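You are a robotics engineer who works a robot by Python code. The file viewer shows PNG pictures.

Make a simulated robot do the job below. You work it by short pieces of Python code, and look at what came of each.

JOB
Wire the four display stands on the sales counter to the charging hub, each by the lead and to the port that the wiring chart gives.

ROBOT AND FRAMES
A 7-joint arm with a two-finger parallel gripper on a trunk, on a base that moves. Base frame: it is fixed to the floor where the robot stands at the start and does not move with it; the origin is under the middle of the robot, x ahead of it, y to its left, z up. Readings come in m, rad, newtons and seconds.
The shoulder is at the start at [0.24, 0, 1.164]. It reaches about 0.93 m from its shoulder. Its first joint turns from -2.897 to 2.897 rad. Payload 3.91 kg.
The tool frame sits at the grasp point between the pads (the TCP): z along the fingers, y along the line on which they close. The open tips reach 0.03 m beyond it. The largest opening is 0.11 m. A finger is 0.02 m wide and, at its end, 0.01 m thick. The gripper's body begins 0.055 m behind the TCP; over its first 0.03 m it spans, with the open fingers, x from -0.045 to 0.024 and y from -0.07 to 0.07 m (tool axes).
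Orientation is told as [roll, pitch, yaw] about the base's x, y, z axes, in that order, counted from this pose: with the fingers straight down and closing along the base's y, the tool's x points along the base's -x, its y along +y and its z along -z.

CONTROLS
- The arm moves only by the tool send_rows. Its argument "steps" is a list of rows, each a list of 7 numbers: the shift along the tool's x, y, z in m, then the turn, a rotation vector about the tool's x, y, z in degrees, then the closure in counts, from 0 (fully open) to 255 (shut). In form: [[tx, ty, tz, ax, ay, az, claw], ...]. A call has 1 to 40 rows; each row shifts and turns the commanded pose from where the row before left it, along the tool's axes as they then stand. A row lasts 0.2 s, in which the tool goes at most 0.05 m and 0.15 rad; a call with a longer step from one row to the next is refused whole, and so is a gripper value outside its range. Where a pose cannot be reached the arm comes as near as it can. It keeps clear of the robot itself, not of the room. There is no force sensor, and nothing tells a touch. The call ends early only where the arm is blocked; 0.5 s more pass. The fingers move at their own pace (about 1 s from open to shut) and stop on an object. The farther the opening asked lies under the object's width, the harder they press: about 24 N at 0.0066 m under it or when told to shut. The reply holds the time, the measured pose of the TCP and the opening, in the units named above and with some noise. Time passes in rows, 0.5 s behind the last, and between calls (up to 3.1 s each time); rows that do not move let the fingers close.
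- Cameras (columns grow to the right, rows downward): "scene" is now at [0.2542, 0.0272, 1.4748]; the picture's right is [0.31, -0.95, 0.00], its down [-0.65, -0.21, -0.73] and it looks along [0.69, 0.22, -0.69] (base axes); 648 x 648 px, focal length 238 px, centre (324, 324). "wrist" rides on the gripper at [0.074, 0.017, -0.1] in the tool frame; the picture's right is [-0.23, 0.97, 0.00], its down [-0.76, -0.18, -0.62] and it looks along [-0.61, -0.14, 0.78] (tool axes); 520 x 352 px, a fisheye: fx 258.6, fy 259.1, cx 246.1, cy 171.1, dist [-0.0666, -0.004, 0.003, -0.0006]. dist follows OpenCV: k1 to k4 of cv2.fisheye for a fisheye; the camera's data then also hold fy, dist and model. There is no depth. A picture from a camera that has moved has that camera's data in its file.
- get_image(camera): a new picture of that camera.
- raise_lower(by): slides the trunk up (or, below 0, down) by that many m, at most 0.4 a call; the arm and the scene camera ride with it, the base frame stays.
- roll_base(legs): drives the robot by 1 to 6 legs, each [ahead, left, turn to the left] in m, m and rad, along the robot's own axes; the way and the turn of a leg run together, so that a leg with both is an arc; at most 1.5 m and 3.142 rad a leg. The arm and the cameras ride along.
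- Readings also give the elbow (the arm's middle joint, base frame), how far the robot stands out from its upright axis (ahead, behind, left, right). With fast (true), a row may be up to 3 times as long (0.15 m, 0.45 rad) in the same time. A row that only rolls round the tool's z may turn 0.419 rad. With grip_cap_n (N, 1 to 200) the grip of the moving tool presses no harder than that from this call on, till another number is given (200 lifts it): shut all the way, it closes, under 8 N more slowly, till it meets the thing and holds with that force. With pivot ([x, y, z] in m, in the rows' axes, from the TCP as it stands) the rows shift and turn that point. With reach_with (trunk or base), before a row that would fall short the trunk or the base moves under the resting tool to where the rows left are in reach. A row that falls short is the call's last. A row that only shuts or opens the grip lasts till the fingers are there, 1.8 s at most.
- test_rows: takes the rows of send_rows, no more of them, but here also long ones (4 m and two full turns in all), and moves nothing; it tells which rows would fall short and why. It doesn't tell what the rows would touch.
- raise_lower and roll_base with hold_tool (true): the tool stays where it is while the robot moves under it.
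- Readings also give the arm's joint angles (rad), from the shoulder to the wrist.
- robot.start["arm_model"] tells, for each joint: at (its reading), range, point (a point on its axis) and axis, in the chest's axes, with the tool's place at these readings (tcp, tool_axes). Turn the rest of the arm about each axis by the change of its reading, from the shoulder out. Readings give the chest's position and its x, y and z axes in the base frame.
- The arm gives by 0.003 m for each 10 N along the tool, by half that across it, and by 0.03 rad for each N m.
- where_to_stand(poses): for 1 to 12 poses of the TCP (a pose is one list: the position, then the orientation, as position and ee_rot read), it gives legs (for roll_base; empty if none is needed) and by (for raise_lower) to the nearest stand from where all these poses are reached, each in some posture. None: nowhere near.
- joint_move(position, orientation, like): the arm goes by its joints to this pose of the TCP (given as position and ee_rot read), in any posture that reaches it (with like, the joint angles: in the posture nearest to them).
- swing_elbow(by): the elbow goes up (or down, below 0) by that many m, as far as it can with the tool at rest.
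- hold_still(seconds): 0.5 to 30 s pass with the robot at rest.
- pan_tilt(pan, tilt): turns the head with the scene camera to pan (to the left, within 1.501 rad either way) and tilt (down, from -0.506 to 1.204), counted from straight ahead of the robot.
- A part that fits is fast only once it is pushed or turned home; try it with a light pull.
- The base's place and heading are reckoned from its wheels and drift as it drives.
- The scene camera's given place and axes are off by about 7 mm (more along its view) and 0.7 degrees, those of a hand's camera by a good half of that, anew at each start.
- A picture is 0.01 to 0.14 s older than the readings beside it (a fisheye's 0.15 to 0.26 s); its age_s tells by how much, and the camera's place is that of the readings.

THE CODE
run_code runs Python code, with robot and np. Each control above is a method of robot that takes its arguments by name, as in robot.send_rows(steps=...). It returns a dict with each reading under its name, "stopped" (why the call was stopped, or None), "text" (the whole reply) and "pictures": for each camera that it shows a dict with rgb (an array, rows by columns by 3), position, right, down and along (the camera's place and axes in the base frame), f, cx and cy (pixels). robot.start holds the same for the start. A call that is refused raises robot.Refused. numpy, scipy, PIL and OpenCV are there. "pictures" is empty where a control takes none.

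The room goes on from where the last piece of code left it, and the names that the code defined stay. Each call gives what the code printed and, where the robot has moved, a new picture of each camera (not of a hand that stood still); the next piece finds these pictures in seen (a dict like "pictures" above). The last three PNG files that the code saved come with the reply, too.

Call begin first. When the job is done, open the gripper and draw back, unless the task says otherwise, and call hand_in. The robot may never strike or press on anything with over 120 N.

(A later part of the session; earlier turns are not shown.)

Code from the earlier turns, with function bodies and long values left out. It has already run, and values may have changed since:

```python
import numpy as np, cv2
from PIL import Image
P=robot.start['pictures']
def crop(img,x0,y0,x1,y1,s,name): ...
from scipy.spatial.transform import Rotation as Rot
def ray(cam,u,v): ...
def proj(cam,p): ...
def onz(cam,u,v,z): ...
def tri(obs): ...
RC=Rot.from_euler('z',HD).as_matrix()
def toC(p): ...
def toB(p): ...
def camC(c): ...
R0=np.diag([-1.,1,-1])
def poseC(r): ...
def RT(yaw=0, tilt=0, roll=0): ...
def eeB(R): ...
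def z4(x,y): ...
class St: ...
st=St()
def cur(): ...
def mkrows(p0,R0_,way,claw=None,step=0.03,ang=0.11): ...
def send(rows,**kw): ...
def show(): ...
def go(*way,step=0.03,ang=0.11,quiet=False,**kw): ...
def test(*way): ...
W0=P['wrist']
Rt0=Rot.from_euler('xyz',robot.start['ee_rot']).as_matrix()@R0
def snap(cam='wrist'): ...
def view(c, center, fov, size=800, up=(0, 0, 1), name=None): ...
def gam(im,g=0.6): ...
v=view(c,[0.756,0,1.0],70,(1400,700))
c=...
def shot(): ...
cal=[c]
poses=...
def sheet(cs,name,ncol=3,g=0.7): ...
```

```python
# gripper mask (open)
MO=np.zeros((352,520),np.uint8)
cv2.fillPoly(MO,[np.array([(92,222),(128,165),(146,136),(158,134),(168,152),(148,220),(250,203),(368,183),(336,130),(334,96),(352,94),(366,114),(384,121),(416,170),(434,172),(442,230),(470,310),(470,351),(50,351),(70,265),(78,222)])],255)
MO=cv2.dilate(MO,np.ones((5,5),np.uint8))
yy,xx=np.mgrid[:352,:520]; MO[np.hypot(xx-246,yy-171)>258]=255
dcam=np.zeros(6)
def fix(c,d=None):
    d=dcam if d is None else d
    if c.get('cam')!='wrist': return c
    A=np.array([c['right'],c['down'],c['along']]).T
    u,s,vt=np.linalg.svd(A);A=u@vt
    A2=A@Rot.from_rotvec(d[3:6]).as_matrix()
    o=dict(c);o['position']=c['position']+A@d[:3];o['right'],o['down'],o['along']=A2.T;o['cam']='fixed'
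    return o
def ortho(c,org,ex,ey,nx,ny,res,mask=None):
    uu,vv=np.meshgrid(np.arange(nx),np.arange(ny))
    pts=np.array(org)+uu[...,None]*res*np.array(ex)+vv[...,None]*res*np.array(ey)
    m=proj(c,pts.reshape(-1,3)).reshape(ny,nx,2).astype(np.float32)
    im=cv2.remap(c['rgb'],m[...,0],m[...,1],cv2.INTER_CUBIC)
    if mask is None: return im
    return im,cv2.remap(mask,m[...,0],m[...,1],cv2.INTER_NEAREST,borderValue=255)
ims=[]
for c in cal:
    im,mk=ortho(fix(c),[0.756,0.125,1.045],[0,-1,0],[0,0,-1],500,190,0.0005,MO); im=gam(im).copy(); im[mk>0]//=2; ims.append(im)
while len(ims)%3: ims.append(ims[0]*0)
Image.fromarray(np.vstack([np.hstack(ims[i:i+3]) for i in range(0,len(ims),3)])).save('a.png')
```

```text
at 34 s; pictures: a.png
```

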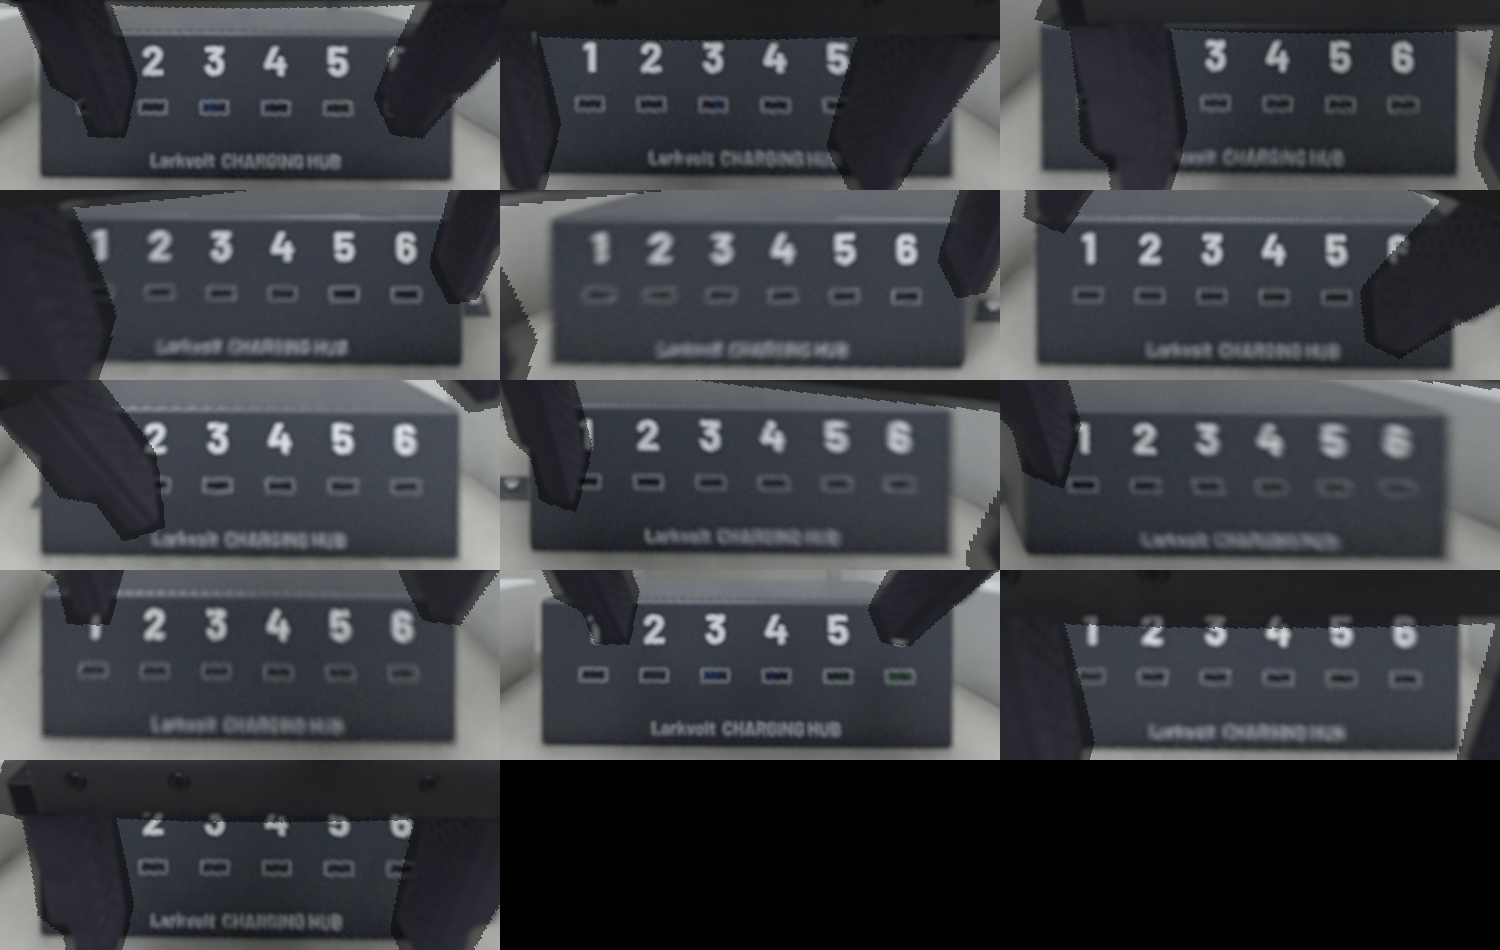

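```python
from scipy.optimize import least_squares
RES=0.00025
def gray(im): return im.astype(np.float32).mean(2)
def patch(c,p,w,h,mask=MO,ex=np.array([0,-1.,0]),ey=np.array([0,0,-1.])):
    nx=int(round(w/RES))*2+1; ny=int(round(h/RES))*2+1
    org=np.array(p)-ex*RES*(nx//2)-ey*RES*(ny//2)
    im,mk=ortho(c,org,ex,ey,nx,ny,RES,mask)
    return gray(im),mk
def match(c,p,T,srch=0.006,mask=MO,ex=np.array([0,-1.,0]),ey=np.array([0,0,-1.]),thr=0.6):
    h,w=T.shape
    g,mk=patch(c,p,(w//2)*RES+srch,(h//2)*RES+srch,mask,ex,ey)
    sc=cv2.matchTemplate(g,T.astype(np.float32),cv2.TM_CCOEFF_NORMED)
    j,i=np.unravel_index(sc.argmax(),sc.shape)
    if sc[j,i]<thr or min(i,j)==0 or i==sc.shape[1]-1 or j==sc.shape[0]-1: return None
    if (mk[j:j+h,i:i+w]>0).mean()>0.03: return None
    di=0.5*(sc[j,i-1]-sc[j,i+1])/(sc[j,i-1]-2*sc[j,i]+sc[j,i+1]); dj=0.5*(sc[j-1,i]-sc[j+1,i])/(sc[j-1,i]-2*sc[j,i]+sc[j+1,i])
    q=np.array(p)+ex*RES*(i+di-sc.shape[1]//2)+ey*RES*(j+dj-sc.shape[0]//2)
    return proj(c,q),sc[j,i],q
def rectT(w,h,W,H):
    nx=int(round(W/RES))*2+1; ny=int(round(H/RES))*2+1
    x=(np.arange(nx)-nx//2)*RES;y=(np.arange(ny)-ny//2)*RES
    return np.clip((w/2-abs(x))/RES+.5,0,1)[None]*np.clip((h/2-abs(y))/RES+.5,0,1)[:,None]
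TA=cv2.GaussianBlur((1.0*rectT(0.0148,0.0072,0.010,0.006)-1.45*rectT(0.0126,0.005,0.010,0.006)).astype(np.float32),(0,0),3)
F={};TT={}
for k in range(6):
    y=0.125-0.0005*(90+62*k)
    F['d%d'%(k+1)]=np.array([0.756,y,1.045-0.0005*59]); F['p%d'%(k+1)]=np.array([0.756,y,1.045-0.0005*106])
    TT['p%d'%(k+1)]=TA
ref={1:5,2:5,3:5,4:5,5:5,6:6}
def ba(cams,obs,F,d0,free=True):
    names=sorted({n for i,n,uv in obs})
    def res(x):
        cs=[fix(c,x[:6]) for c in cams]
        o=[proj(cs[i],x[6+3*names.index(n):9+3*names.index(n)])-uv for i,n,uv in obs]
        return np.concatenate(o+[x[:3]/0.004*0.2,x[3:6]/0.008*0.2]+([] if free else [(x[:6]-d0)*1e6]))
    x0=np.concatenate([d0]+[F[n] for n in names])
    s=least_squares(res,x0,loss='soft_l1',f_scale=0.3,x_scale=0.001)
    for k,n in enumerate(names): F[n]=s.x[6+3*k:9+3*k]
    rr=s.fun[:2*len(obs)].reshape(-1,2)
    cov=np.linalg.inv(s.jac.T@s.jac)*rr.var()
    return s.x[:6],rr,np.sqrt(np.diag(cov))
for it in range(3):
    for k in range(1,7): TT['d%d'%k]=patch(fix(cal[ref[k]]),F['d%d'%k],0.009,0.0105)[0]
    obs=[]
    for i,c in enumerate(cal):
        for n in F:
            m=match(fix(c),F[n],TT[n],srch=0.007 if it==0 else 0.003)
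            if m: obs.append((i,n,m[0]))
    dcam,rr,sd=ba(cal,obs,F,dcam)
    print(len(obs),dcam,rr.std(0),sd[:9])
for n in sorted(F): print(n,F[n])
for i in range(len(cal)):
    k=[j for j,o in enumerate(obs) if o[0]==i]; print(i,len(k),rr[k].mean(0),rr[k].std(0))
```

```text
110 [ 0.0008  0.004  -0.0011 -0.0011  0.0045  0.0053] [0.2846 0.7922] [0.001  0.0008 0.0008 0.003  0.0028 0.0029 0.0018 0.0013 0.0012]
110 [ 0.0008  0.004  -0.0011 -0.0011  0.0045  0.0052] [0.2854 0.795 ] [0.001  0.0008 0.0008 0.003  0.0028 0.0029 0.0019 0.0014 0.0012]
109 [ 0.0009  0.004  -0.0012 -0.0008  0.0043  0.0055] [0.2858 0.7963] [0.001  0.0008 0.0008 0.0031 0.0029 0.003  0.0019 0.0014 0.0012]
d1 [0.7608 0.0815 1.0186]
d2 [0.7615 0.0484 1.0198]
d3 [0.7611 0.0171 1.0198]
d4 [ 0.7607 -0.0146  1.0201]
d5 [ 0.7605 -0.046   1.02  ]
d6 [ 0.7599 -0.0729  1.0213]
p1 [0.7606 0.082  0.9958]
p2 [0.761  0.0507 0.995 ]
p3 [0.7607 0.019  0.9949]
p4 [ 0.7601 -0.0126  0.9947]
p5 [ 0.7598 -0.0443  0.9944]
p6 [ 0.7598 -0.0761  0.9944]
0 8 [-0.1784  0.9026] [0.1134 0.1356]
1 4 [-0.0029 -0.4203] [0.0382 0.0559]
2 7 [-0.3309 -1.0126] [0.2033 0.1837]
3 10 [ 0.1442 -0.8742] [0.1131 0.19  ]
4 12 [-0.4819  0.1799] [0.1945 0.1553]
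5 10 [-0.0372  0.6374] [0.0886 0.2077]
6 8 [0.0182 0.6834] [0.1262 0.1817]
7 10 [ 0.056  -1.5941] [0.1728 0.2423]
8 10 [0.0153 0.2085] [0.07   0.1489]
9 11 [ 0.1748 -0.8044] [0.0938 0.1757]
10 10 [ 0.0591 -0.0479] [0.1823 0.1324]
11 5 [0.5448 0.3011] [0.3209 0.1683]
12 4 [0.2614 1.0007] [0.2477 0.0603]
at 34 s; pictures: none, as the robot has not moved
```

```python
def offs(c,names=None):
    o=[]
    for n in (names or F):
        m=match(fix(c),F[n],TT[n],srch=0.004)
        if m: o.append(m[2]-F[n])
    return np.mean(o,0)*1000,len(o)
for c in st.log: print(c['id'],offs(c),c['q'], c['position'])
```

```text
0 (array([0.    , 0.692 , 0.0119]), 8) [1.178, 1.737, -1.571, 2.365, -2.133, 1.229, -1.808] [0.5888 0.0169 1.0581]
1 (array([ 0.    ,  0.2552, -0.5908]), 8) [1.178, 1.737, -1.569, 2.365, -2.133, 1.229, -1.808] [0.5887 0.0168 1.0581]
2 (array([ 0.    ,  0.2566, -0.6256]), 8) [1.178, 1.737, -1.569, 2.365, -2.131, 1.229, -1.808] [0.5887 0.0168 1.0581]
3 (array([ 0.   ,  0.261, -0.623]), 8) [1.178, 1.737, -1.569, 2.365, -2.131, 1.229, -1.808] [0.5887 0.0168 1.0581]
4 (array([ 0.    ,  0.258 , -0.6299]), 8) [1.178, 1.737, -1.569, 2.365, -2.131, 1.229, -1.808] [0.5887 0.0168 1.0581]
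5 (array([ 0.    ,  0.2565, -0.6292]), 8) [1.178, 1.737, -1.569, 2.365, -2.131, 1.229, -1.808] [0.5887 0.0168 1.0581]
6 (array([ 0.    ,  0.2507, -0.6317]), 8) [1.178, 1.737, -1.569, 2.365, -2.131, 1.229, -1.808] [0.5887 0.0168 1.0581]
7 (array([ 0.    , -0.0409,  0.3644]), 4) [1.035, 1.772, -1.522, 2.241, -1.798, 1.335, -1.878] [0.5909 0.0509 1.0876]
8 (array([0.    , 0.1202, 1.0035]), 7) [1.159, 1.777, -1.475, 2.121, -1.562, 1.393, -2.159] [ 0.6015 -0.0167  1.1202]
9 (array([ 0.    , -0.259 ,  0.8699]), 10) [1.395, 1.632, -1.4, 2.274, -1.653, 1.194, -2.662] [ 0.5718 -0.0831  1.1014]
10 (array([ 0.    ,  0.612 , -0.2279]), 12) [1.475, 1.356, -1.264, 2.278, -1.614, 1.353, -3.009] [ 0.5587 -0.1292  1.0983]
11 (array([ 0.    ,  0.337 , -0.5442]), 10) [1.29, 1.361, -1.257, 2.374, -1.873, 1.354, -2.0] [0.5635 0.002  1.1122]
12 (array([ 0.    , -0.1752, -0.6857]), 8) [1.026, 1.733, -1.417, 2.379, -2.023, 1.714, -1.941] [0.5608 0.0299 1.1009]
13 (array([ 0.    , -0.3137,  1.49  ]), 10) [0.887, 1.719, -1.454, 2.276, -1.888, 1.693, -1.346] [0.5859 0.1121 1.0987]
14 (array([ 0.    ,  0.0547, -0.228 ]), 10) [0.705, 1.878, -1.515, 2.26, -1.785, 1.798, -0.927] [0.5814 0.1708 1.0996]
15 (array([ 0.    , -0.2868,  0.8984]), 11) [1.168, 1.768, -1.316, 2.278, -1.735, 1.414, -1.983] [0.578  0.0159 1.1465]
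16 (array([ 0.    , -0.045 ,  0.0311]), 10) [1.215, 1.653, -1.539, 2.44, -2.34, 1.274, -1.77] [0.5866 0.0166 1.0567]
17 (array([ 0.    , -0.5512, -0.4412]), 5) [1.215, 1.724, -1.428, 2.421, -1.778, 1.403, -1.892] [0.5316 0.0192 1.0997]
18 (array([ 0.    , -0.0751, -0.8627]), 4) [1.089, 1.696, -1.503, 2.159, -1.731, 1.384, -2.051] [0.6062 0.0137 1.0863]
at 34 s; pictures: none, as the robot has not moved
```

```python
sv=[]
for p,R in [([0.68,0.02,1.03],RT(0,5)),([0.62,-0.05,1.03],RT(0,0)),([0.58,0.02,1.03],RT(0,0)),([0.60,-0.2,1.04],RT(0,0)),([0.58,-0.36,1.03],RT(0,0))]:
    if not go((p,R)): break
    sv.append(shot())
def top(c,x0,x1,y0,y1,res=0.0005,z=0.965,mask=MO):
    im,mk=ortho(fix(c),[x1,y1,z],[0,-1,0],[-1,0,0],int((y1-y0)/res),int((x1-x0)/res),res,mask); im=im.copy(); im[mk>0]//=2; return im
Image.fromarray(top(sv[1],0.49,0.72,-0.2,0.1,0.00025)).save('a.png')
Image.fromarray(top(sv[2],0.49,0.66,-0.16,0.14,0.00025)).save('b.png')
Image.fromarray(top(sv[4],0.47,0.66,-0.48,-0.18,0.00025)).save('c.png')
```

```text
p [0.6801 0.0213 1.0311] roll,tilt,yaw [-0.    4.98  0.06] gap 0.1098 q [0.99, 1.731, -1.475, 2.066, -1.461, 1.538, -2.061] elb [ 0.462 -0.277  1.225] t 35.0
p [ 0.6215 -0.0491  1.0281] roll,tilt,yaw [ 0.23 -0.06  0.  ] gap 0.1098 q [1.234, 1.71, -1.443, 2.199, -1.379, 1.588, -2.173] elb [ 0.388 -0.328  1.219] t 36.8
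p [0.5776 0.0219 1.0261] roll,tilt,yaw [-0.46 -0.06 -0.11] gap 0.1098 q [1.117, 1.744, -1.428, 2.342, -1.347, 1.559, -1.911] elb [ 0.425 -0.303  1.231] t 38.6
p [ 0.6001 -0.2032  1.0447] roll,tilt,yaw [ 0.23  0.29 -0.  ] gap 0.1098 q [1.564, 1.67, -1.396, 2.089, -1.398, 1.667, -2.604] elb [ 0.277 -0.361  1.205] t 41.1
p [ 0.5801 -0.3518  1.0304] roll,tilt,yaw [ 0.34 -0.34 -0.  ] gap 0.1098 q [1.698, 1.562, -1.374, 1.826, -1.522, 1.768, -3.016] elb [ 0.225 -0.363  1.166] t 43.3
at 44 s; pictures: scene, wrist, a.png, b.png, c.png
```

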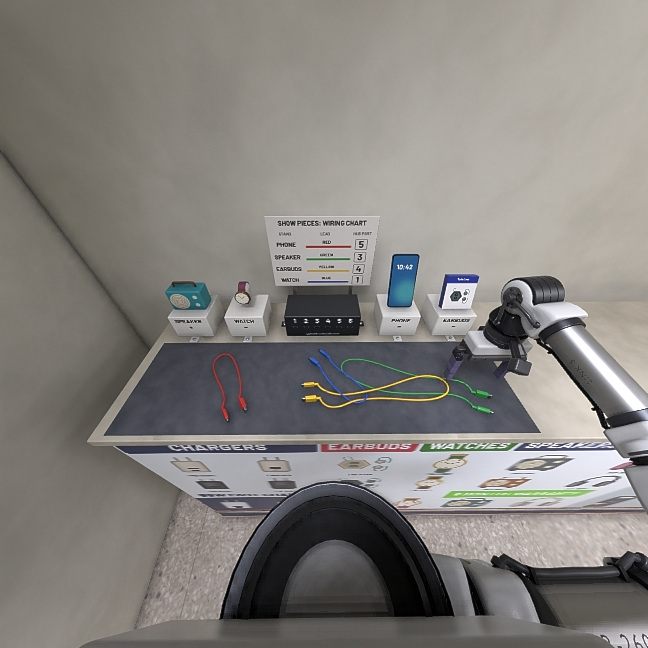

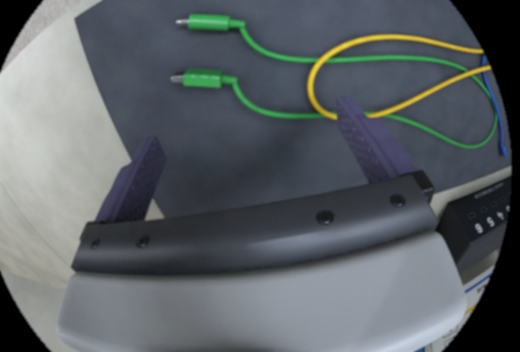

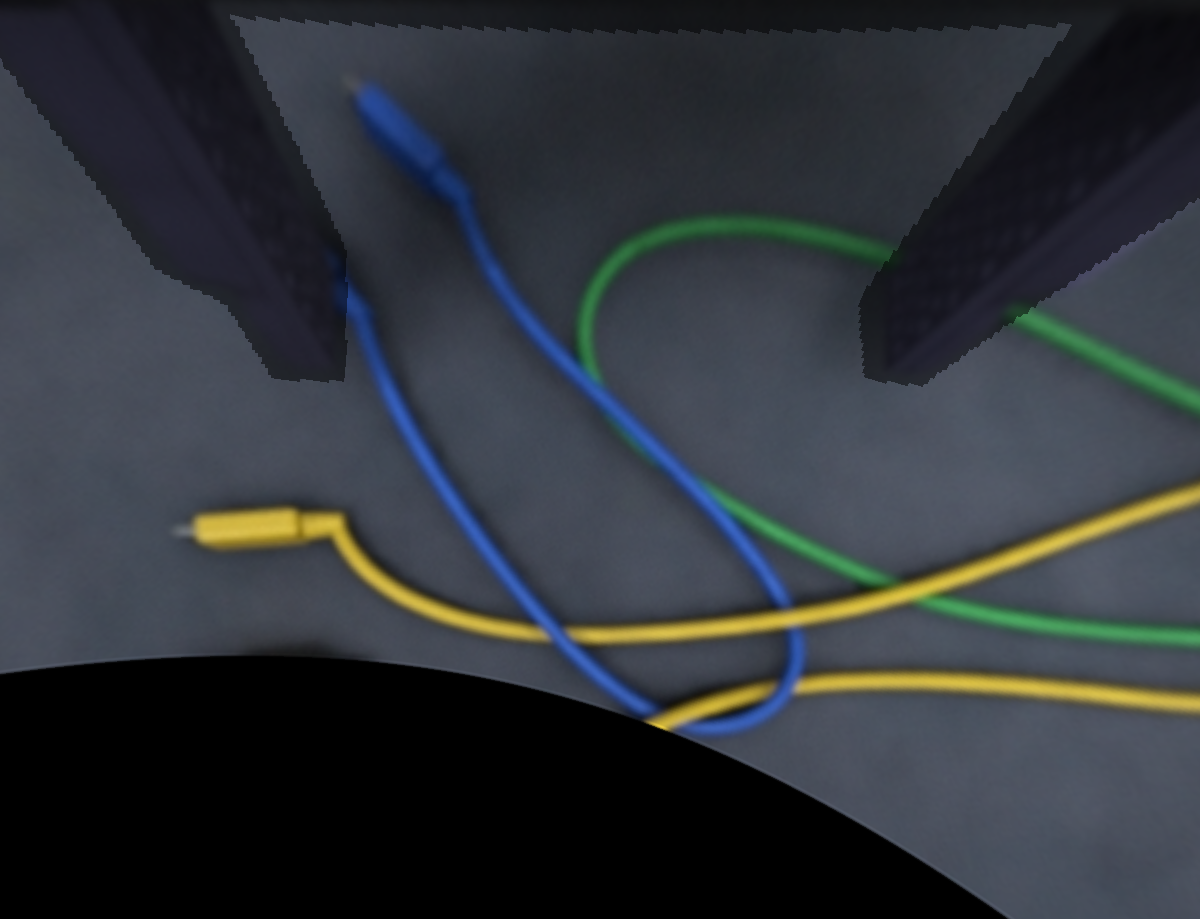

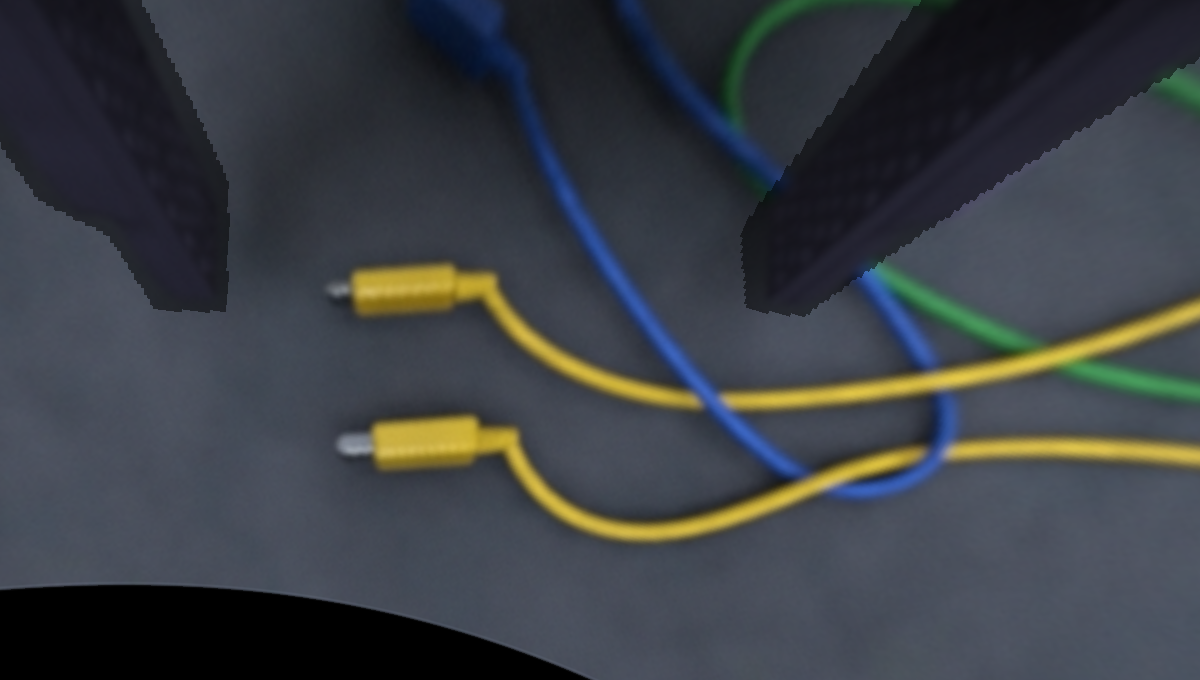

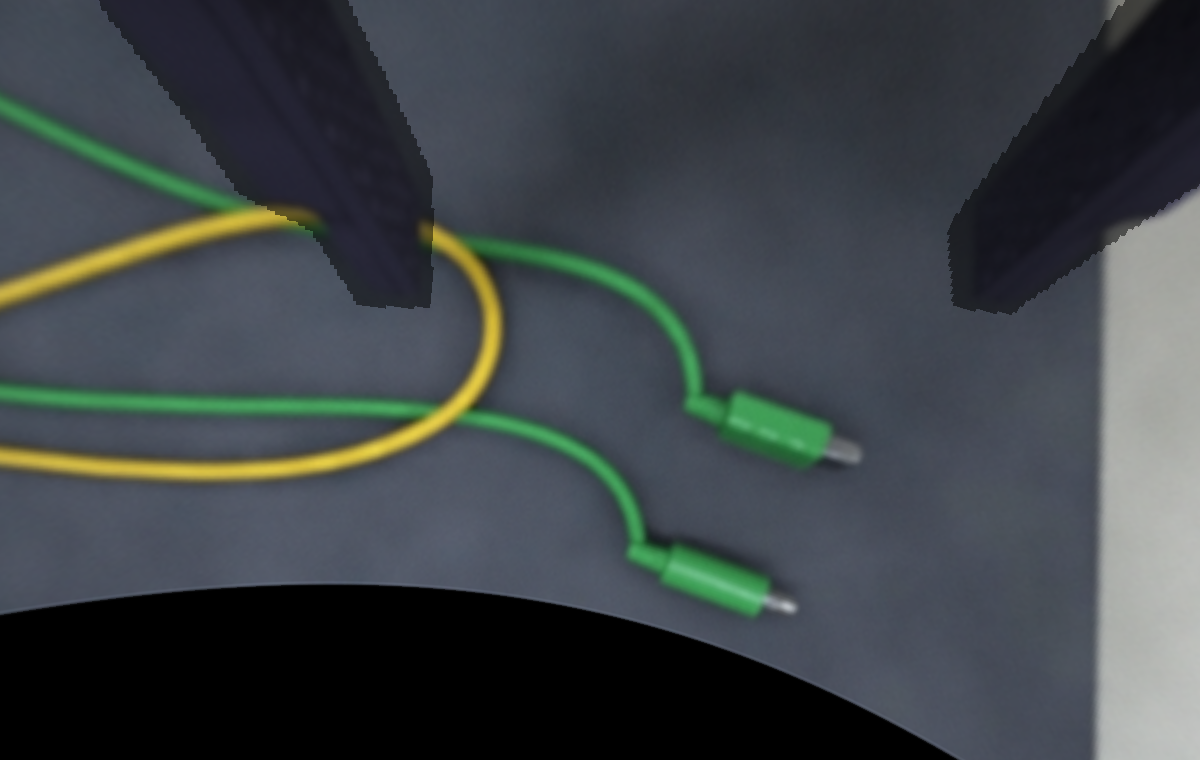

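```python
rv=[]
go(([0.58,-0.1,1.07],RT(0,0)),([0.58,0.1,1.07],RT(0,0)),quiet=True)
for p,R in [([0.56,0.19,1.02],RT(0,5)),([0.53,0.19,1.02],RT(-20,25)),([0.52,0.16,1.02],RT(-50,35)),([0.52,0.16,1.02],RT(-85,35))]:
    if not go((p,R)): break
    rv.append(shot())
ims=[gam(view(fix(c),[0.52,0.2,0.967],40,700)['rgb'],0.7) for c in rv]
Image.fromarray(np.vstack([np.hstack(ims[:2]),np.hstack(ims[2:])])).save('a.png')
for c in rv: print(fix(c)['position'])
```

```text
p [0.5605 0.1875 1.0193] roll,tilt,yaw [ 0.4   4.93 -0.46] gap 0.1098 q [0.614, 1.833, -1.494, 2.293, -1.41, 1.457, -1.459] elb [ 0.541 -0.173  1.256] t 48.6
p [0.5291 0.1912 1.0208] roll,tilt,yaw [ -0.11  25.27 -19.6 ] gap 0.1098 q [0.431, 1.897, -1.518, 2.457, -1.632, 1.667, -0.778] elb [ 0.564 -0.114  1.276] t 50.6
p [0.5194 0.16   1.0214] roll,tilt,yaw [ -0.06  35.07 -50.13] gap 0.1098 q [0.314, 1.967, -1.625, 2.403, -1.471, 1.843, -0.23] elb [ 0.565 -0.072  1.297] t 52.8
p [0.5188 0.1602 1.0195] roll,tilt,yaw [ -0.17  35.12 -85.26] gap 0.1098 q [0.284, 1.955, -1.688, 2.203, -1.201, 1.859, 0.194] elb [ 0.571 -0.066  1.292] t 54.9
[0.4816 0.2035 1.1169]
[0.4336 0.2444 1.083 ]
[0.458  0.2618 1.0648]
[0.5259 0.2805 1.0636]
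at 55 s; pictures: scene, wrist, a.png
```

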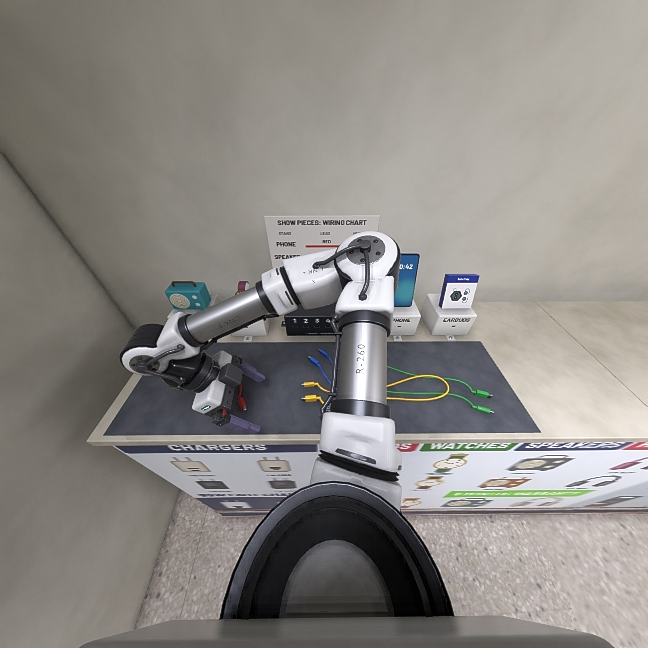

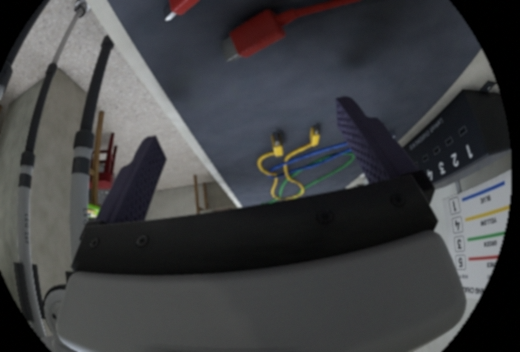

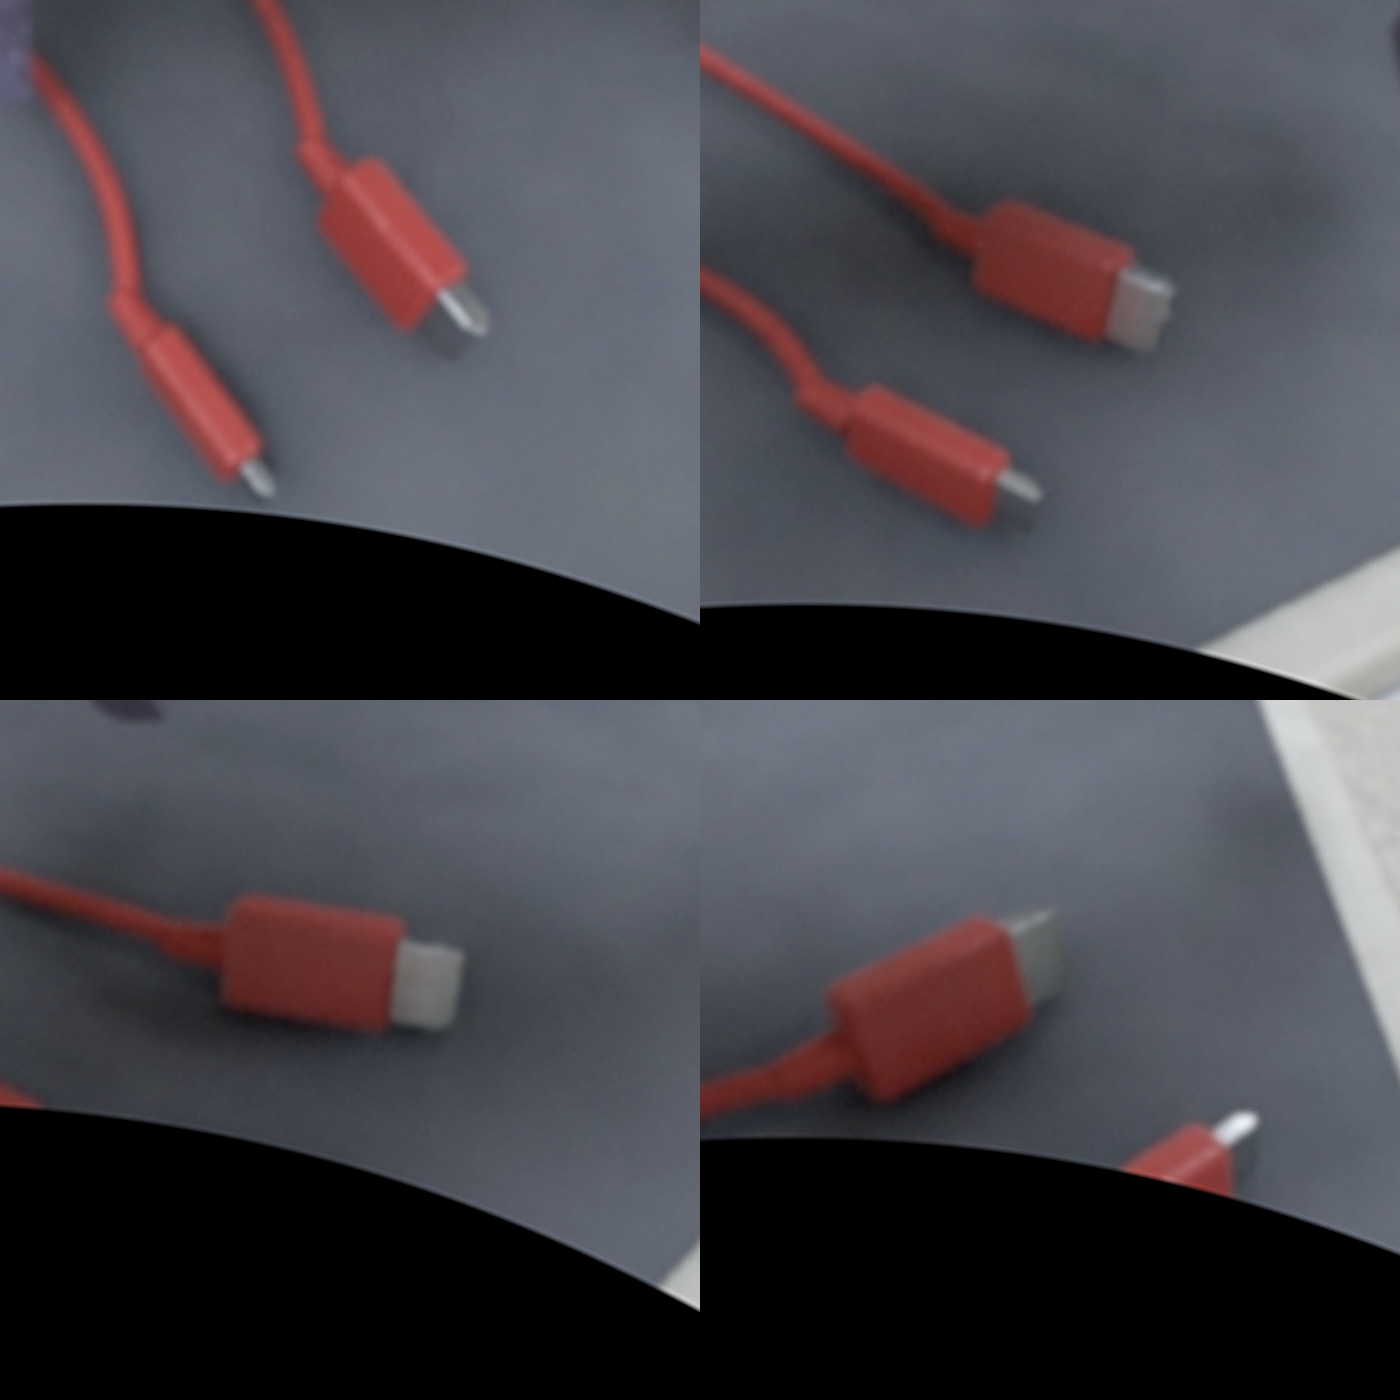

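```python
from scipy import ndimage as ndi
from scipy.spatial import ConvexHull
def chroma(im,col):
    f=im.astype(np.float32);r,g,b=f[...,0],f[...,1],f[...,2]
    return {'r':r-(g+b)/2,'g':g-(r+b)/2,'b':b-(r+g)/2,'y':(r+g)/2-b}[col]
def contour(c,center,col,half=0.035,n=320,mask=None,minv=12):
    c=fix(c); dist=np.linalg.norm(np.array(center)-c['position'])
    fov=np.degrees(2*np.arctan(half/dist))
    up=(0,0,1) if abs((np.array(center)-c['position'])[2])/dist<0.95 else (1,0,0)
    v=view(c,center,fov,n,up=up)
    cm=dict(c); cm['rgb']=MO if mask is None else mask
    one=dict(c); one['rgb']=np.full((352,520),255,np.uint8)
    mk=(view(cm,center,fov,n,up=up)['rgb']>10)|(view(one,center,fov,n,up=up)['rgb']<250)
    k=v['f']/c['f']
    ch=cv2.GaussianBlur(chroma(v['rgb'],col),(0,0),0.4*k)
    bg=np.median(ch[~mk]); ch=ch-bg
    w=int(2.2*k)*2+1
    mx=cv2.dilate(ch,cv2.getStructuringElement(cv2.MORPH_ELLIPSE,(w,w)))
    b=((ch>0.5*mx)&(ch>minv)).astype(np.uint8)
    b2=cv2.resize((ch-np.maximum(0.5*mx,minv)).astype(np.float32),None,fx=3,fy=3,interpolation=cv2.INTER_LINEAR)>0
    cs,_=cv2.findContours(b2.astype(np.uint8),cv2.RETR_EXTERNAL,cv2.CHAIN_APPROX_NONE)
    pts=np.vstack([x[:,0,:] for x in cs if len(x)>60]).astype(float); pts=((pts+0.5)/3-0.5)[::4]
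    mk=cv2.dilate(mk.astype(np.uint8),np.ones((int(2*k)*2+1,)*2,np.uint8)); mk[:2]=mk[-2:]=1; mk[:,:2]=mk[:,-2:]=1
    pts=pts[mk[np.clip(pts[:,1].round().astype(int),0,n-1),np.clip(pts[:,0].round().astype(int),0,n-1)]==0]
    v['pts']=pts; v['mm']=dist/v['f']*1000
    return v
CORN=np.array([[i,j,k] for i in(-1,1) for j in(-1,1) for k in(-1,1)],float)
def Rplug(yaw,pitch,roll): return Rot.from_euler('ZYX',[yaw,-pitch,roll],degrees=True).as_matrix()  # x axis, y wide, z thin
def sdhull(v,P3,pts):
    uv=proj(v,P3); h=uv[ConvexHull(uv).vertices]; a=h; b=np.roll(h,-1,0); e=b-a
    d=pts[:,None]-a[None]; t=np.clip((d*e).sum(2)/np.maximum((e*e).sum(1),1e-9),0,1)
    dist=np.linalg.norm(d-t[...,None]*e,axis=2).min(1)
    ins=((e[None,:,0]*d[...,1]-e[None,:,1]*d[...,0])>0).all(1)
    return np.where(ins,-dist,dist)*v['mm']
RB=0.0012
def sdplug(v,p,R,dims,pts):
    s=sdhull(v,p+(CORN*(np.array(dims)/2-RB))@R.T,pts)-RB*1000
    rel=np.array([[-dims[0]/2,0,0],[-dims[0]/2-0.012,0,0],[-dims[0]/2-0.012,1e-5,1e-5]])
    uv=proj(v,p+rel@R.T); e=uv[1]-uv[0]; d=pts-uv[0]; t=np.clip(d@e/(e@e),0,1.5)
    dr=np.linalg.norm(d-t[:,None]*e,axis=1)*v['mm']
    return s,dr
def drawplug(v,p,R,dims,tip=None,s=2):
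    im=cv2.resize(gam(v['rgb'],0.7),None,fx=s,fy=s,interpolation=cv2.INTER_CUBIC)
    for q in v.get('pts',[]): cv2.circle(im,tuple(((q+.5)*s).astype(int)),1,(255,255,255),-1)
    boxes=[(np.zeros(3),np.array(dims))]
    if tip is not None: boxes.append((np.array([dims[0]/2+tip[0]/2,0,0]),np.array(tip)))
    for o,dm in boxes:
        uv=(proj(v,p+(o+CORN*dm/2)@R.T)+.5)*s
        for i in range(8):
            for j in range(i):
                if np.abs(CORN[i]-CORN[j]).sum()==2: cv2.line(im,tuple((uv[i]*16).astype(int)),tuple((uv[j]*16).astype(int)),(0,255,255),1,cv2.LINE_AA,4)
    return im
def fitplug(cs,p0,ang0,dims0,col,freedims=False,sig=None,mask=None,vs=None,shift=0.0005):
    vs=vs or [contour(c,p0,col,mask=mask) for c in cs]
    x0=np.concatenate([np.array(p0)*1000,ang0,np.array(dims0)*1000,np.zeros(2*len(vs))]); x=x0.copy()
    sg=np.concatenate([[10,10,10,30,10,60] if sig is None else sig,[5,5,5] if freedims else [1e-3]*3,[shift*1000]*(2*len(vs))])
    for gate in (6,3,1.5,1.0):
        sel=[]
        for k,v in enumerate(vs):
            s,dr=sdplug(v,x[:3]/1000,Rplug(*x[3:6]),x[6:9]/1000,v['pts']+x[9+2*k:11+2*k]/v['mm']); sel.append(v['pts'][(abs(s)<gate)&(dr>4.0)])
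        def res(x):
            R=Rplug(*x[3:6])
            return np.concatenate([sdplug(v,x[:3]/1000,R,x[6:9]/1000,q+x[9+2*k:11+2*k]/v['mm'])[0] for k,(v,q) in enumerate(zip(vs,sel)) if len(q)]+[(x-x0)/sg*0.6])
        s=least_squares(res,x,loss='soft_l1',f_scale=0.4,x_scale=np.minimum(sg,1)); x=s.x
    n=sum(len(q) for q in sel)
    return dict(p=x[:3]/1000,ang=x[3:6],dims=x[6:9]/1000,sh=x[9:],rms=s.fun[:n].std(),n=n,vs=vs,R=Rplug(*x[3:6]))
def showfit(f,name,tip=None,ncol=None,s=2):
    print({k:f[k] for k in('p','ang','dims','sh','rms','n')})
    ims=[drawplug(v,f['p'],f['R'],f['dims'],tip,s) for v in f['vs']]
    ncol=ncol or min(len(ims),2)
    while len(ims)%ncol: ims.append(ims[0]*0)
    if name: Image.fromarray(np.vstack([np.hstack(ims[i:i+ncol]) for i in range(0,len(ims),ncol)])).save(name)
vv=[view(fix(c),[0.52,0.2,0.967],40,700) for c in rv]
pA=tri([(vv[0],392,243),(vv[1],352,272),(vv[2],312,263),(vv[3],232,310)]);print(pA)
pC=tri([(vv[0],200,402),(vv[1],228,455)]);print(pC)
fA=fitplug(rv,pA[0],[-145,0,70],[0.026,0.016,0.008],'r',True); showfit(fA,'a.png',(0.01,0.012,0.0045))
fC=fitplug(rv[:2],pC[0],[-145,0,90],[0.025,0.012,0.007],'r',True); showfit(fC,'b.png',(0.007,0.0083,0.0025))
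```

```text
(array([0.5363, 0.1915, 0.9667]), [array([0.2, 7.9]), array([-1.4, -3.9]), array([1.1, 0.5]), array([-6.3,  0.3])])
(array([0.5142, 0.2245, 0.9623]), [array([4.3, 2.5]), array([-5.2, -1.3])])
{'p': array([0.5354, 0.1927, 0.9684]), 'ang': array([-147.7338,   -0.355 ,   69.8645]), 'dims': array([0.0247, 0.0156, 0.0086]), 'sh': array([-0.0461,  1.574 , -0.5899, -0.3904,  0.0513, -0.0377, -0.1508,  0.1917]), 'rms': np.float64(0.2064174785775611), 'n': 864}
{'p': array([0.514 , 0.2248, 0.9627]), 'ang': array([-148.1395,   -0.4131,   55.6176]), 'dims': array([0.0248, 0.0125, 0.0038]), 'sh': array([ 0.444 ,  0.3406, -0.6175, -0.152 ]), 'rms': np.float64(0.13136711521720618), 'n': 337}
at 55 s; pictures: a.png, b.png
```

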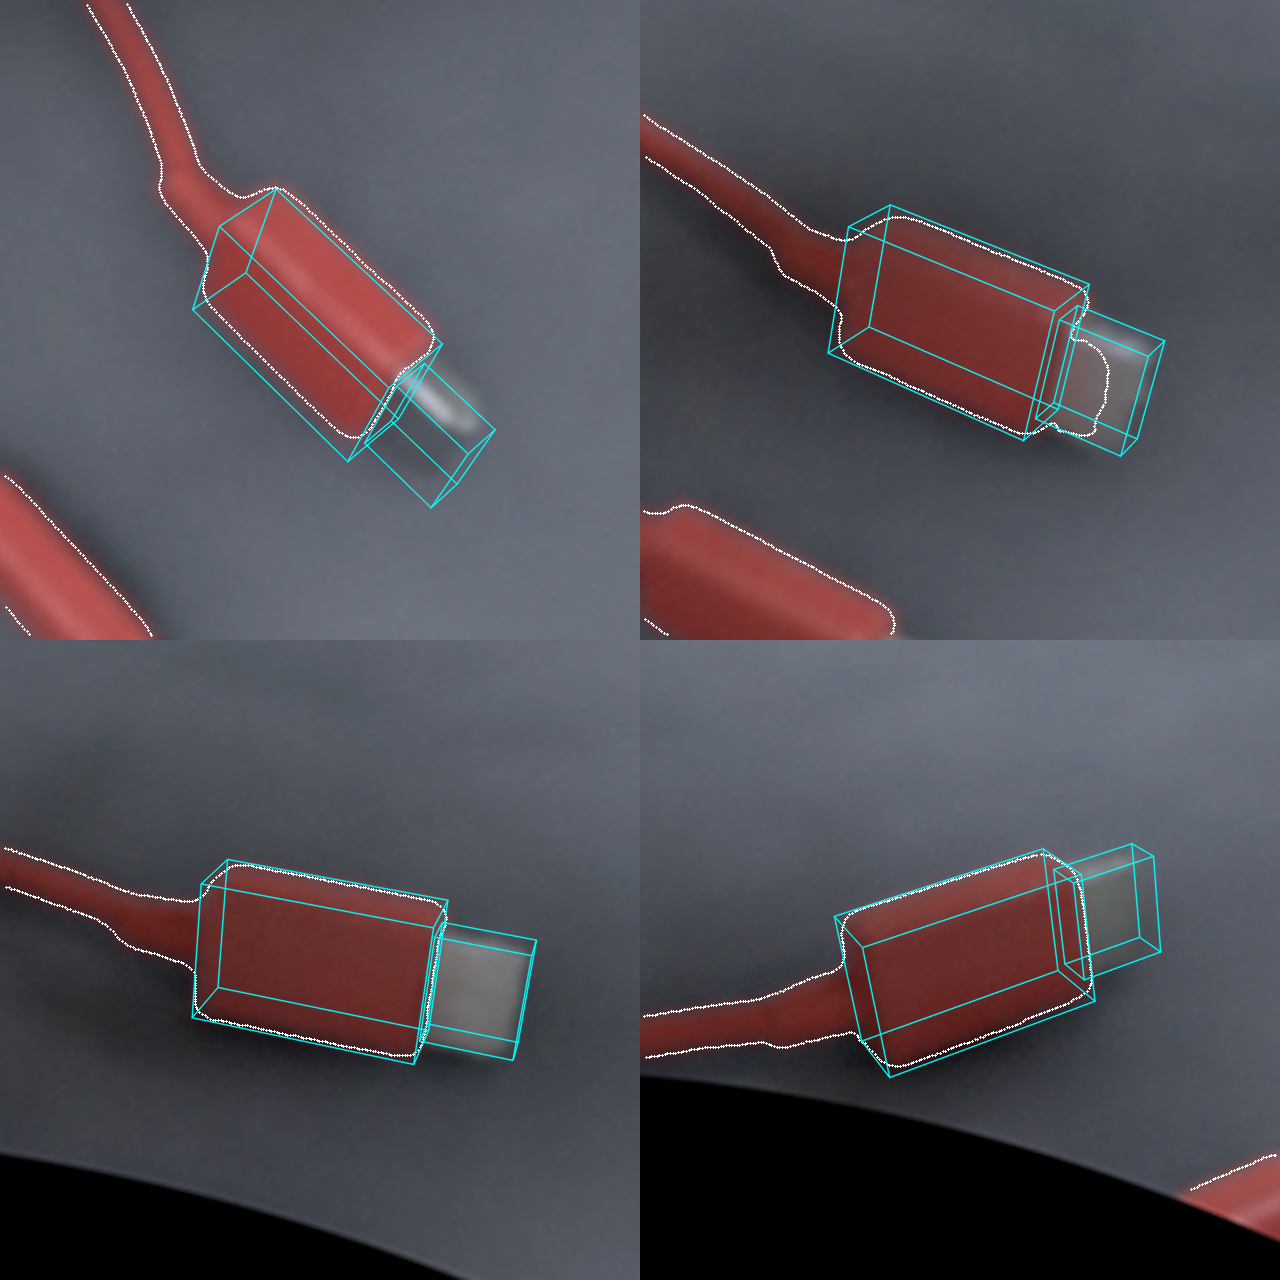

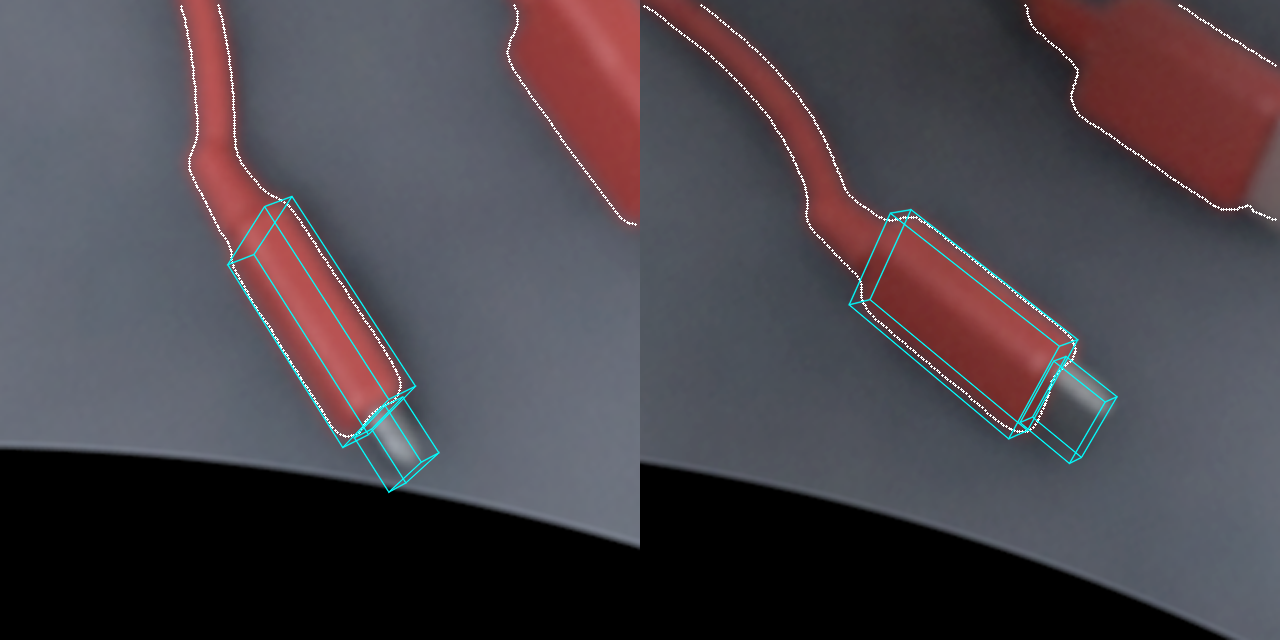

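```python
AM=robot.start['arm_model']
def fk(q,full=False):
    R=np.eye(3);t=np.zeros(3);pts=[]
    for i in range(7):
        a=np.array(AM['axis'][i]);a/=np.linalg.norm(a);p=np.array(AM['point'][i])
        pts.append(R@p+t)
        Ri=Rot.from_rotvec(a*(q[i]-AM['at'][i])).as_matrix()
        t=t+R@(p-Ri@p);R=R@Ri
    P_=R@np.array(AM['tcp'])+t;RR=R@np.array(AM['tool_axes']).T
    return (P_,RR,np.array(pts)) if full else (P_,RR)
def chest(r=None):
    r=r or st.r; return toC(r['chest position']),RC.T@np.array(r['chest axes']).T
cp,cR=chest(); p,R=fk(st.r['joint angles']); print(cp+cR@p,cur()[0],cp)
# nominal camera in tool frame
cc=[( (c['position']-c['tp'])@c['tR'], np.array([c['right'],c['down'],c['along']])@c['tR']) for c in st.log[1:]]
CP=np.mean([a for a,b in cc],0);CA=np.mean([b for a,b in cc],0);print(CP,np.std([a for a,b in cc],0),CA)
def toolcam(c):
    d=dict(c);d['position']=CP.copy();d['right'],d['down'],d['along']=CA;d['cam']='wrist';return fix(d)
tc=toolcam(sv[4]); print(tc['position'])
ims=[]
for y in (0.0549,-0.0549):
    im=ortho(tc,[0.03,y,-0.06],[-1,0,0],[0,0,1],300,500,0.0002); im=gam(im,0.6).copy()
    for z in np.arange(-0.06,0.04,0.01): cv2.line(im,(0,int((z+0.06)/0.0002)),(8,int((z+0.06)/0.0002)),(255,255,0),1)
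    for x in (0.01,0,-0.01): cv2.line(im,(int((0.03-x)/0.0002),0),(int((0.03-x)/0.0002),499),(255,255,0),1)
    cv2.line(im,(0,450),(299,450),(255,0,0),1);cv2.line(im,(0,300),(299,300),(255,0,0),1)
    ims.append(im)
Image.fromarray(np.hstack(ims)).resize((1200,1000)).save('a.png')
```

```text
[0.5185 0.1604 1.0191] [0.5186 0.1602 1.0196] [0.1396 0.0003 1.1585]
[ 0.0736  0.0169 -0.0991] [0.0009 0.0006 0.001 ] [[-0.2268  0.9739 -0.001 ]
 [-0.7621 -0.1781 -0.6225]
 [-0.6065 -0.1404  0.7826]]
[ 0.071   0.0172 -0.1026]
at 55 s; pictures: a.png
```

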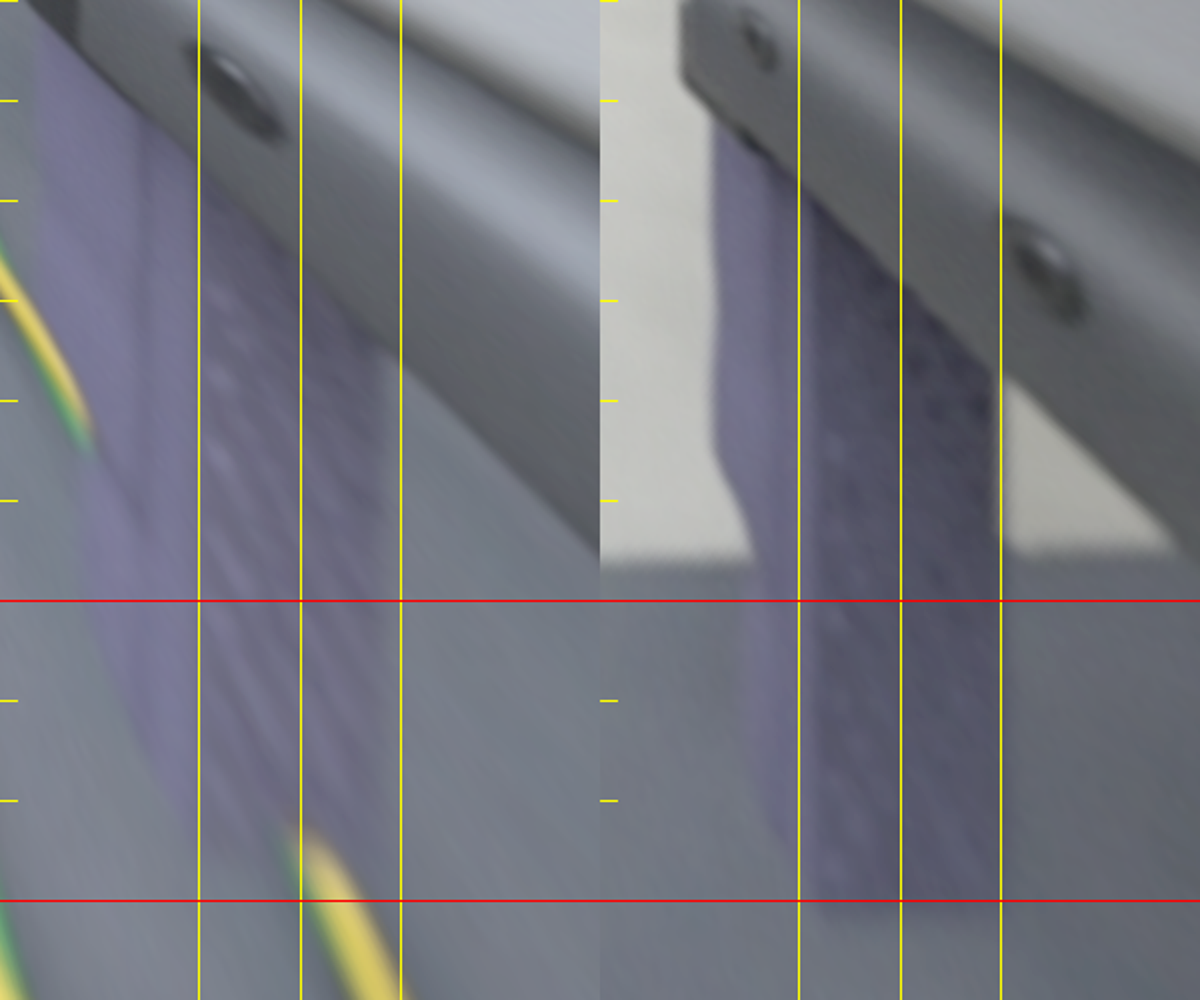

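```python
for c,(a,b) in zip(st.log[1:],cc):
    print(c['id'],np.round((a-CP)*1000,2), np.round(Rot.from_matrix(b.T@CA).as_rotvec()*1000,1), np.round(c['tR']@(a-CP)*1000,2))
def viaTCP(c):
    d=dict(c);d['position']=c['tp']+c['tR']@CP; d['right'],d['down'],d['along']=CA@c['tR'].T; return d
F2=dict(F); d2,rr2,sd2=ba([viaTCP(c) for c in cal],obs,F2,dcam); print(d2,rr2.std(0),sd2[:9])
for i in range(len(cal)):
    k=[j for j,o in enumerate(obs) if o[0]==i]; print(i,len(k),rr2[k].mean(0),rr2[k].std(0))
```

```text
1 [-0.06 -0.04 -0.02] [-1.7  1.8 -1.5] [ 0.03 -0.04  0.05]
2 [ 0.01 -0.01 -0.08] [-1.7  1.9 -1.5] [-0.06 -0.01  0.05]
3 [-0.06 -0.04 -0.02] [-1.7  1.9 -1.5] [ 0.03 -0.04  0.05]
4 [-0.06 -0.04 -0.02] [-1.7  1.9 -1.5] [ 0.03 -0.04  0.05]
5 [ 0.01 -0.01 -0.08] [-1.7  1.9 -1.5] [-0.06 -0.01  0.05]
6 [-0.06 -0.04 -0.02] [-1.7  1.9 -1.5] [ 0.03 -0.04  0.05]
7 [-1.3   1.15 -1.62] [ 0.3 -0.9  2.1] [0.5  1.15 2.01]
8 [-0.84 -0.35 -2.01] [-2.5  2.  -1.6] [ 0.28 -0.35  2.16]
9 [-0.5  -0.69  0.09] [2.5 0.2 1.4] [ 0.73 -0.42  0.17]
10 [0.82 0.34 0.14] [ 1.5 -1.1 -0. ] [-0.69 -0.08 -0.57]
11 [ 0.93 -0.61  1.22] [-0.  -2.3  1.7] [-0.07 -0.04 -1.65]
12 [-0.28  0.36 -0.04] [ 0.9  1.7 -0.8] [0.2  0.41 0.06]
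13 [ 0.22  0.44 -0.53] [ 2.3 -4.2  2.4] [-0.22  0.59  0.35]
14 [0.94 0.64 0.71] [-1.1  2.4 -1.4] [ 0.14  0.72 -1.12]
15 [-0.29 -1.05  1.42] [-1.4 -0.8  0. ] [ 0.96 -1.05 -1.08]
16 [-0.52 -0.21  1.  ] [0.4 0.7 0.6] [ 1.1  -0.21 -0.25]
17 [ 2.02 -0.12  0.16] [-1.7 -1.6 -0.3] [-1.76 -0.11 -1.01]
18 [0.45 0.54 0.92] [-0.3  0.2  1.3] [-0.11  0.54 -1.01]
19 [-1.8   0.33  1.17] [-0.4  0.   0. ] [ 1.9   0.33 -1.01]
20 [0.3  0.08 0.07] [3.4 0.9 0.7] [-0.3   0.08 -0.07]
21 [-0.87 -0.58 -1.91] [0.9 0.5 2.1] [ 0.87 -0.57  1.91]
22 [-1.91 -1.96  1.55] [-0.1 -1.9  0.1] [ 1.91 -1.96 -1.54]
23 [1.22 0.36 0.85] [-0.2 -1.1  1.7] [-1.23  0.36 -0.84]
24 [-0.49 -0.32 -1.06] [ 1.9 -1.3 -1.3] [ 0.4  -0.34  1.09]
25 [ 0.03  0.37 -0.03] [ 0.9 -1.  -0. ] [0.09 0.36 0.01]
26 [ 0.72  1.25 -0.09] [ 1.1 -0.6  0.9] [ 0.54  1.29 -0.34]
27 [ 1.35  0.21 -1.8 ] [ 1.4 -2.7 -0.5] [0.03 2.15 0.7 ]
[-0.0002  0.0081 -0.0021  0.0125  0.0042 -0.0041] [0.462  0.5327] [0.0007 0.0006 0.0006 0.0022 0.0023 0.0026 0.0016 0.0012 0.0011]
0 8 [0.2113 0.2247] [0.1984 0.0871]
1 4 [1.2483 1.0898] [0.6337 0.2671]
2 7 [-0.0854  0.2983] [0.18   0.1282]
3 10 [-0.6371 -0.3153] [0.0892 0.1845]
4 12 [0.2068 0.0316] [0.1214 0.3046]
5 10 [-0.1649  0.1343] [0.0818 0.2079]
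6 8 [-0.0271  0.5871] [0.2156 0.2378]
7 10 [-0.6907  0.2404] [0.1536 0.3983]
8 10 [ 0.3839 -0.2534] [0.1213 0.4089]
9 11 [-0.0653 -0.5929] [0.2587 0.1824]
10 10 [0.195 0.017] [0.2625 0.2104]
11 5 [ 0.0033 -0.5013] [0.0457 0.1494]
12 4 [ 0.0657 -1.4021] [0.3315 0.1625]
at 55 s; pictures: none, as the robot has not moved
```

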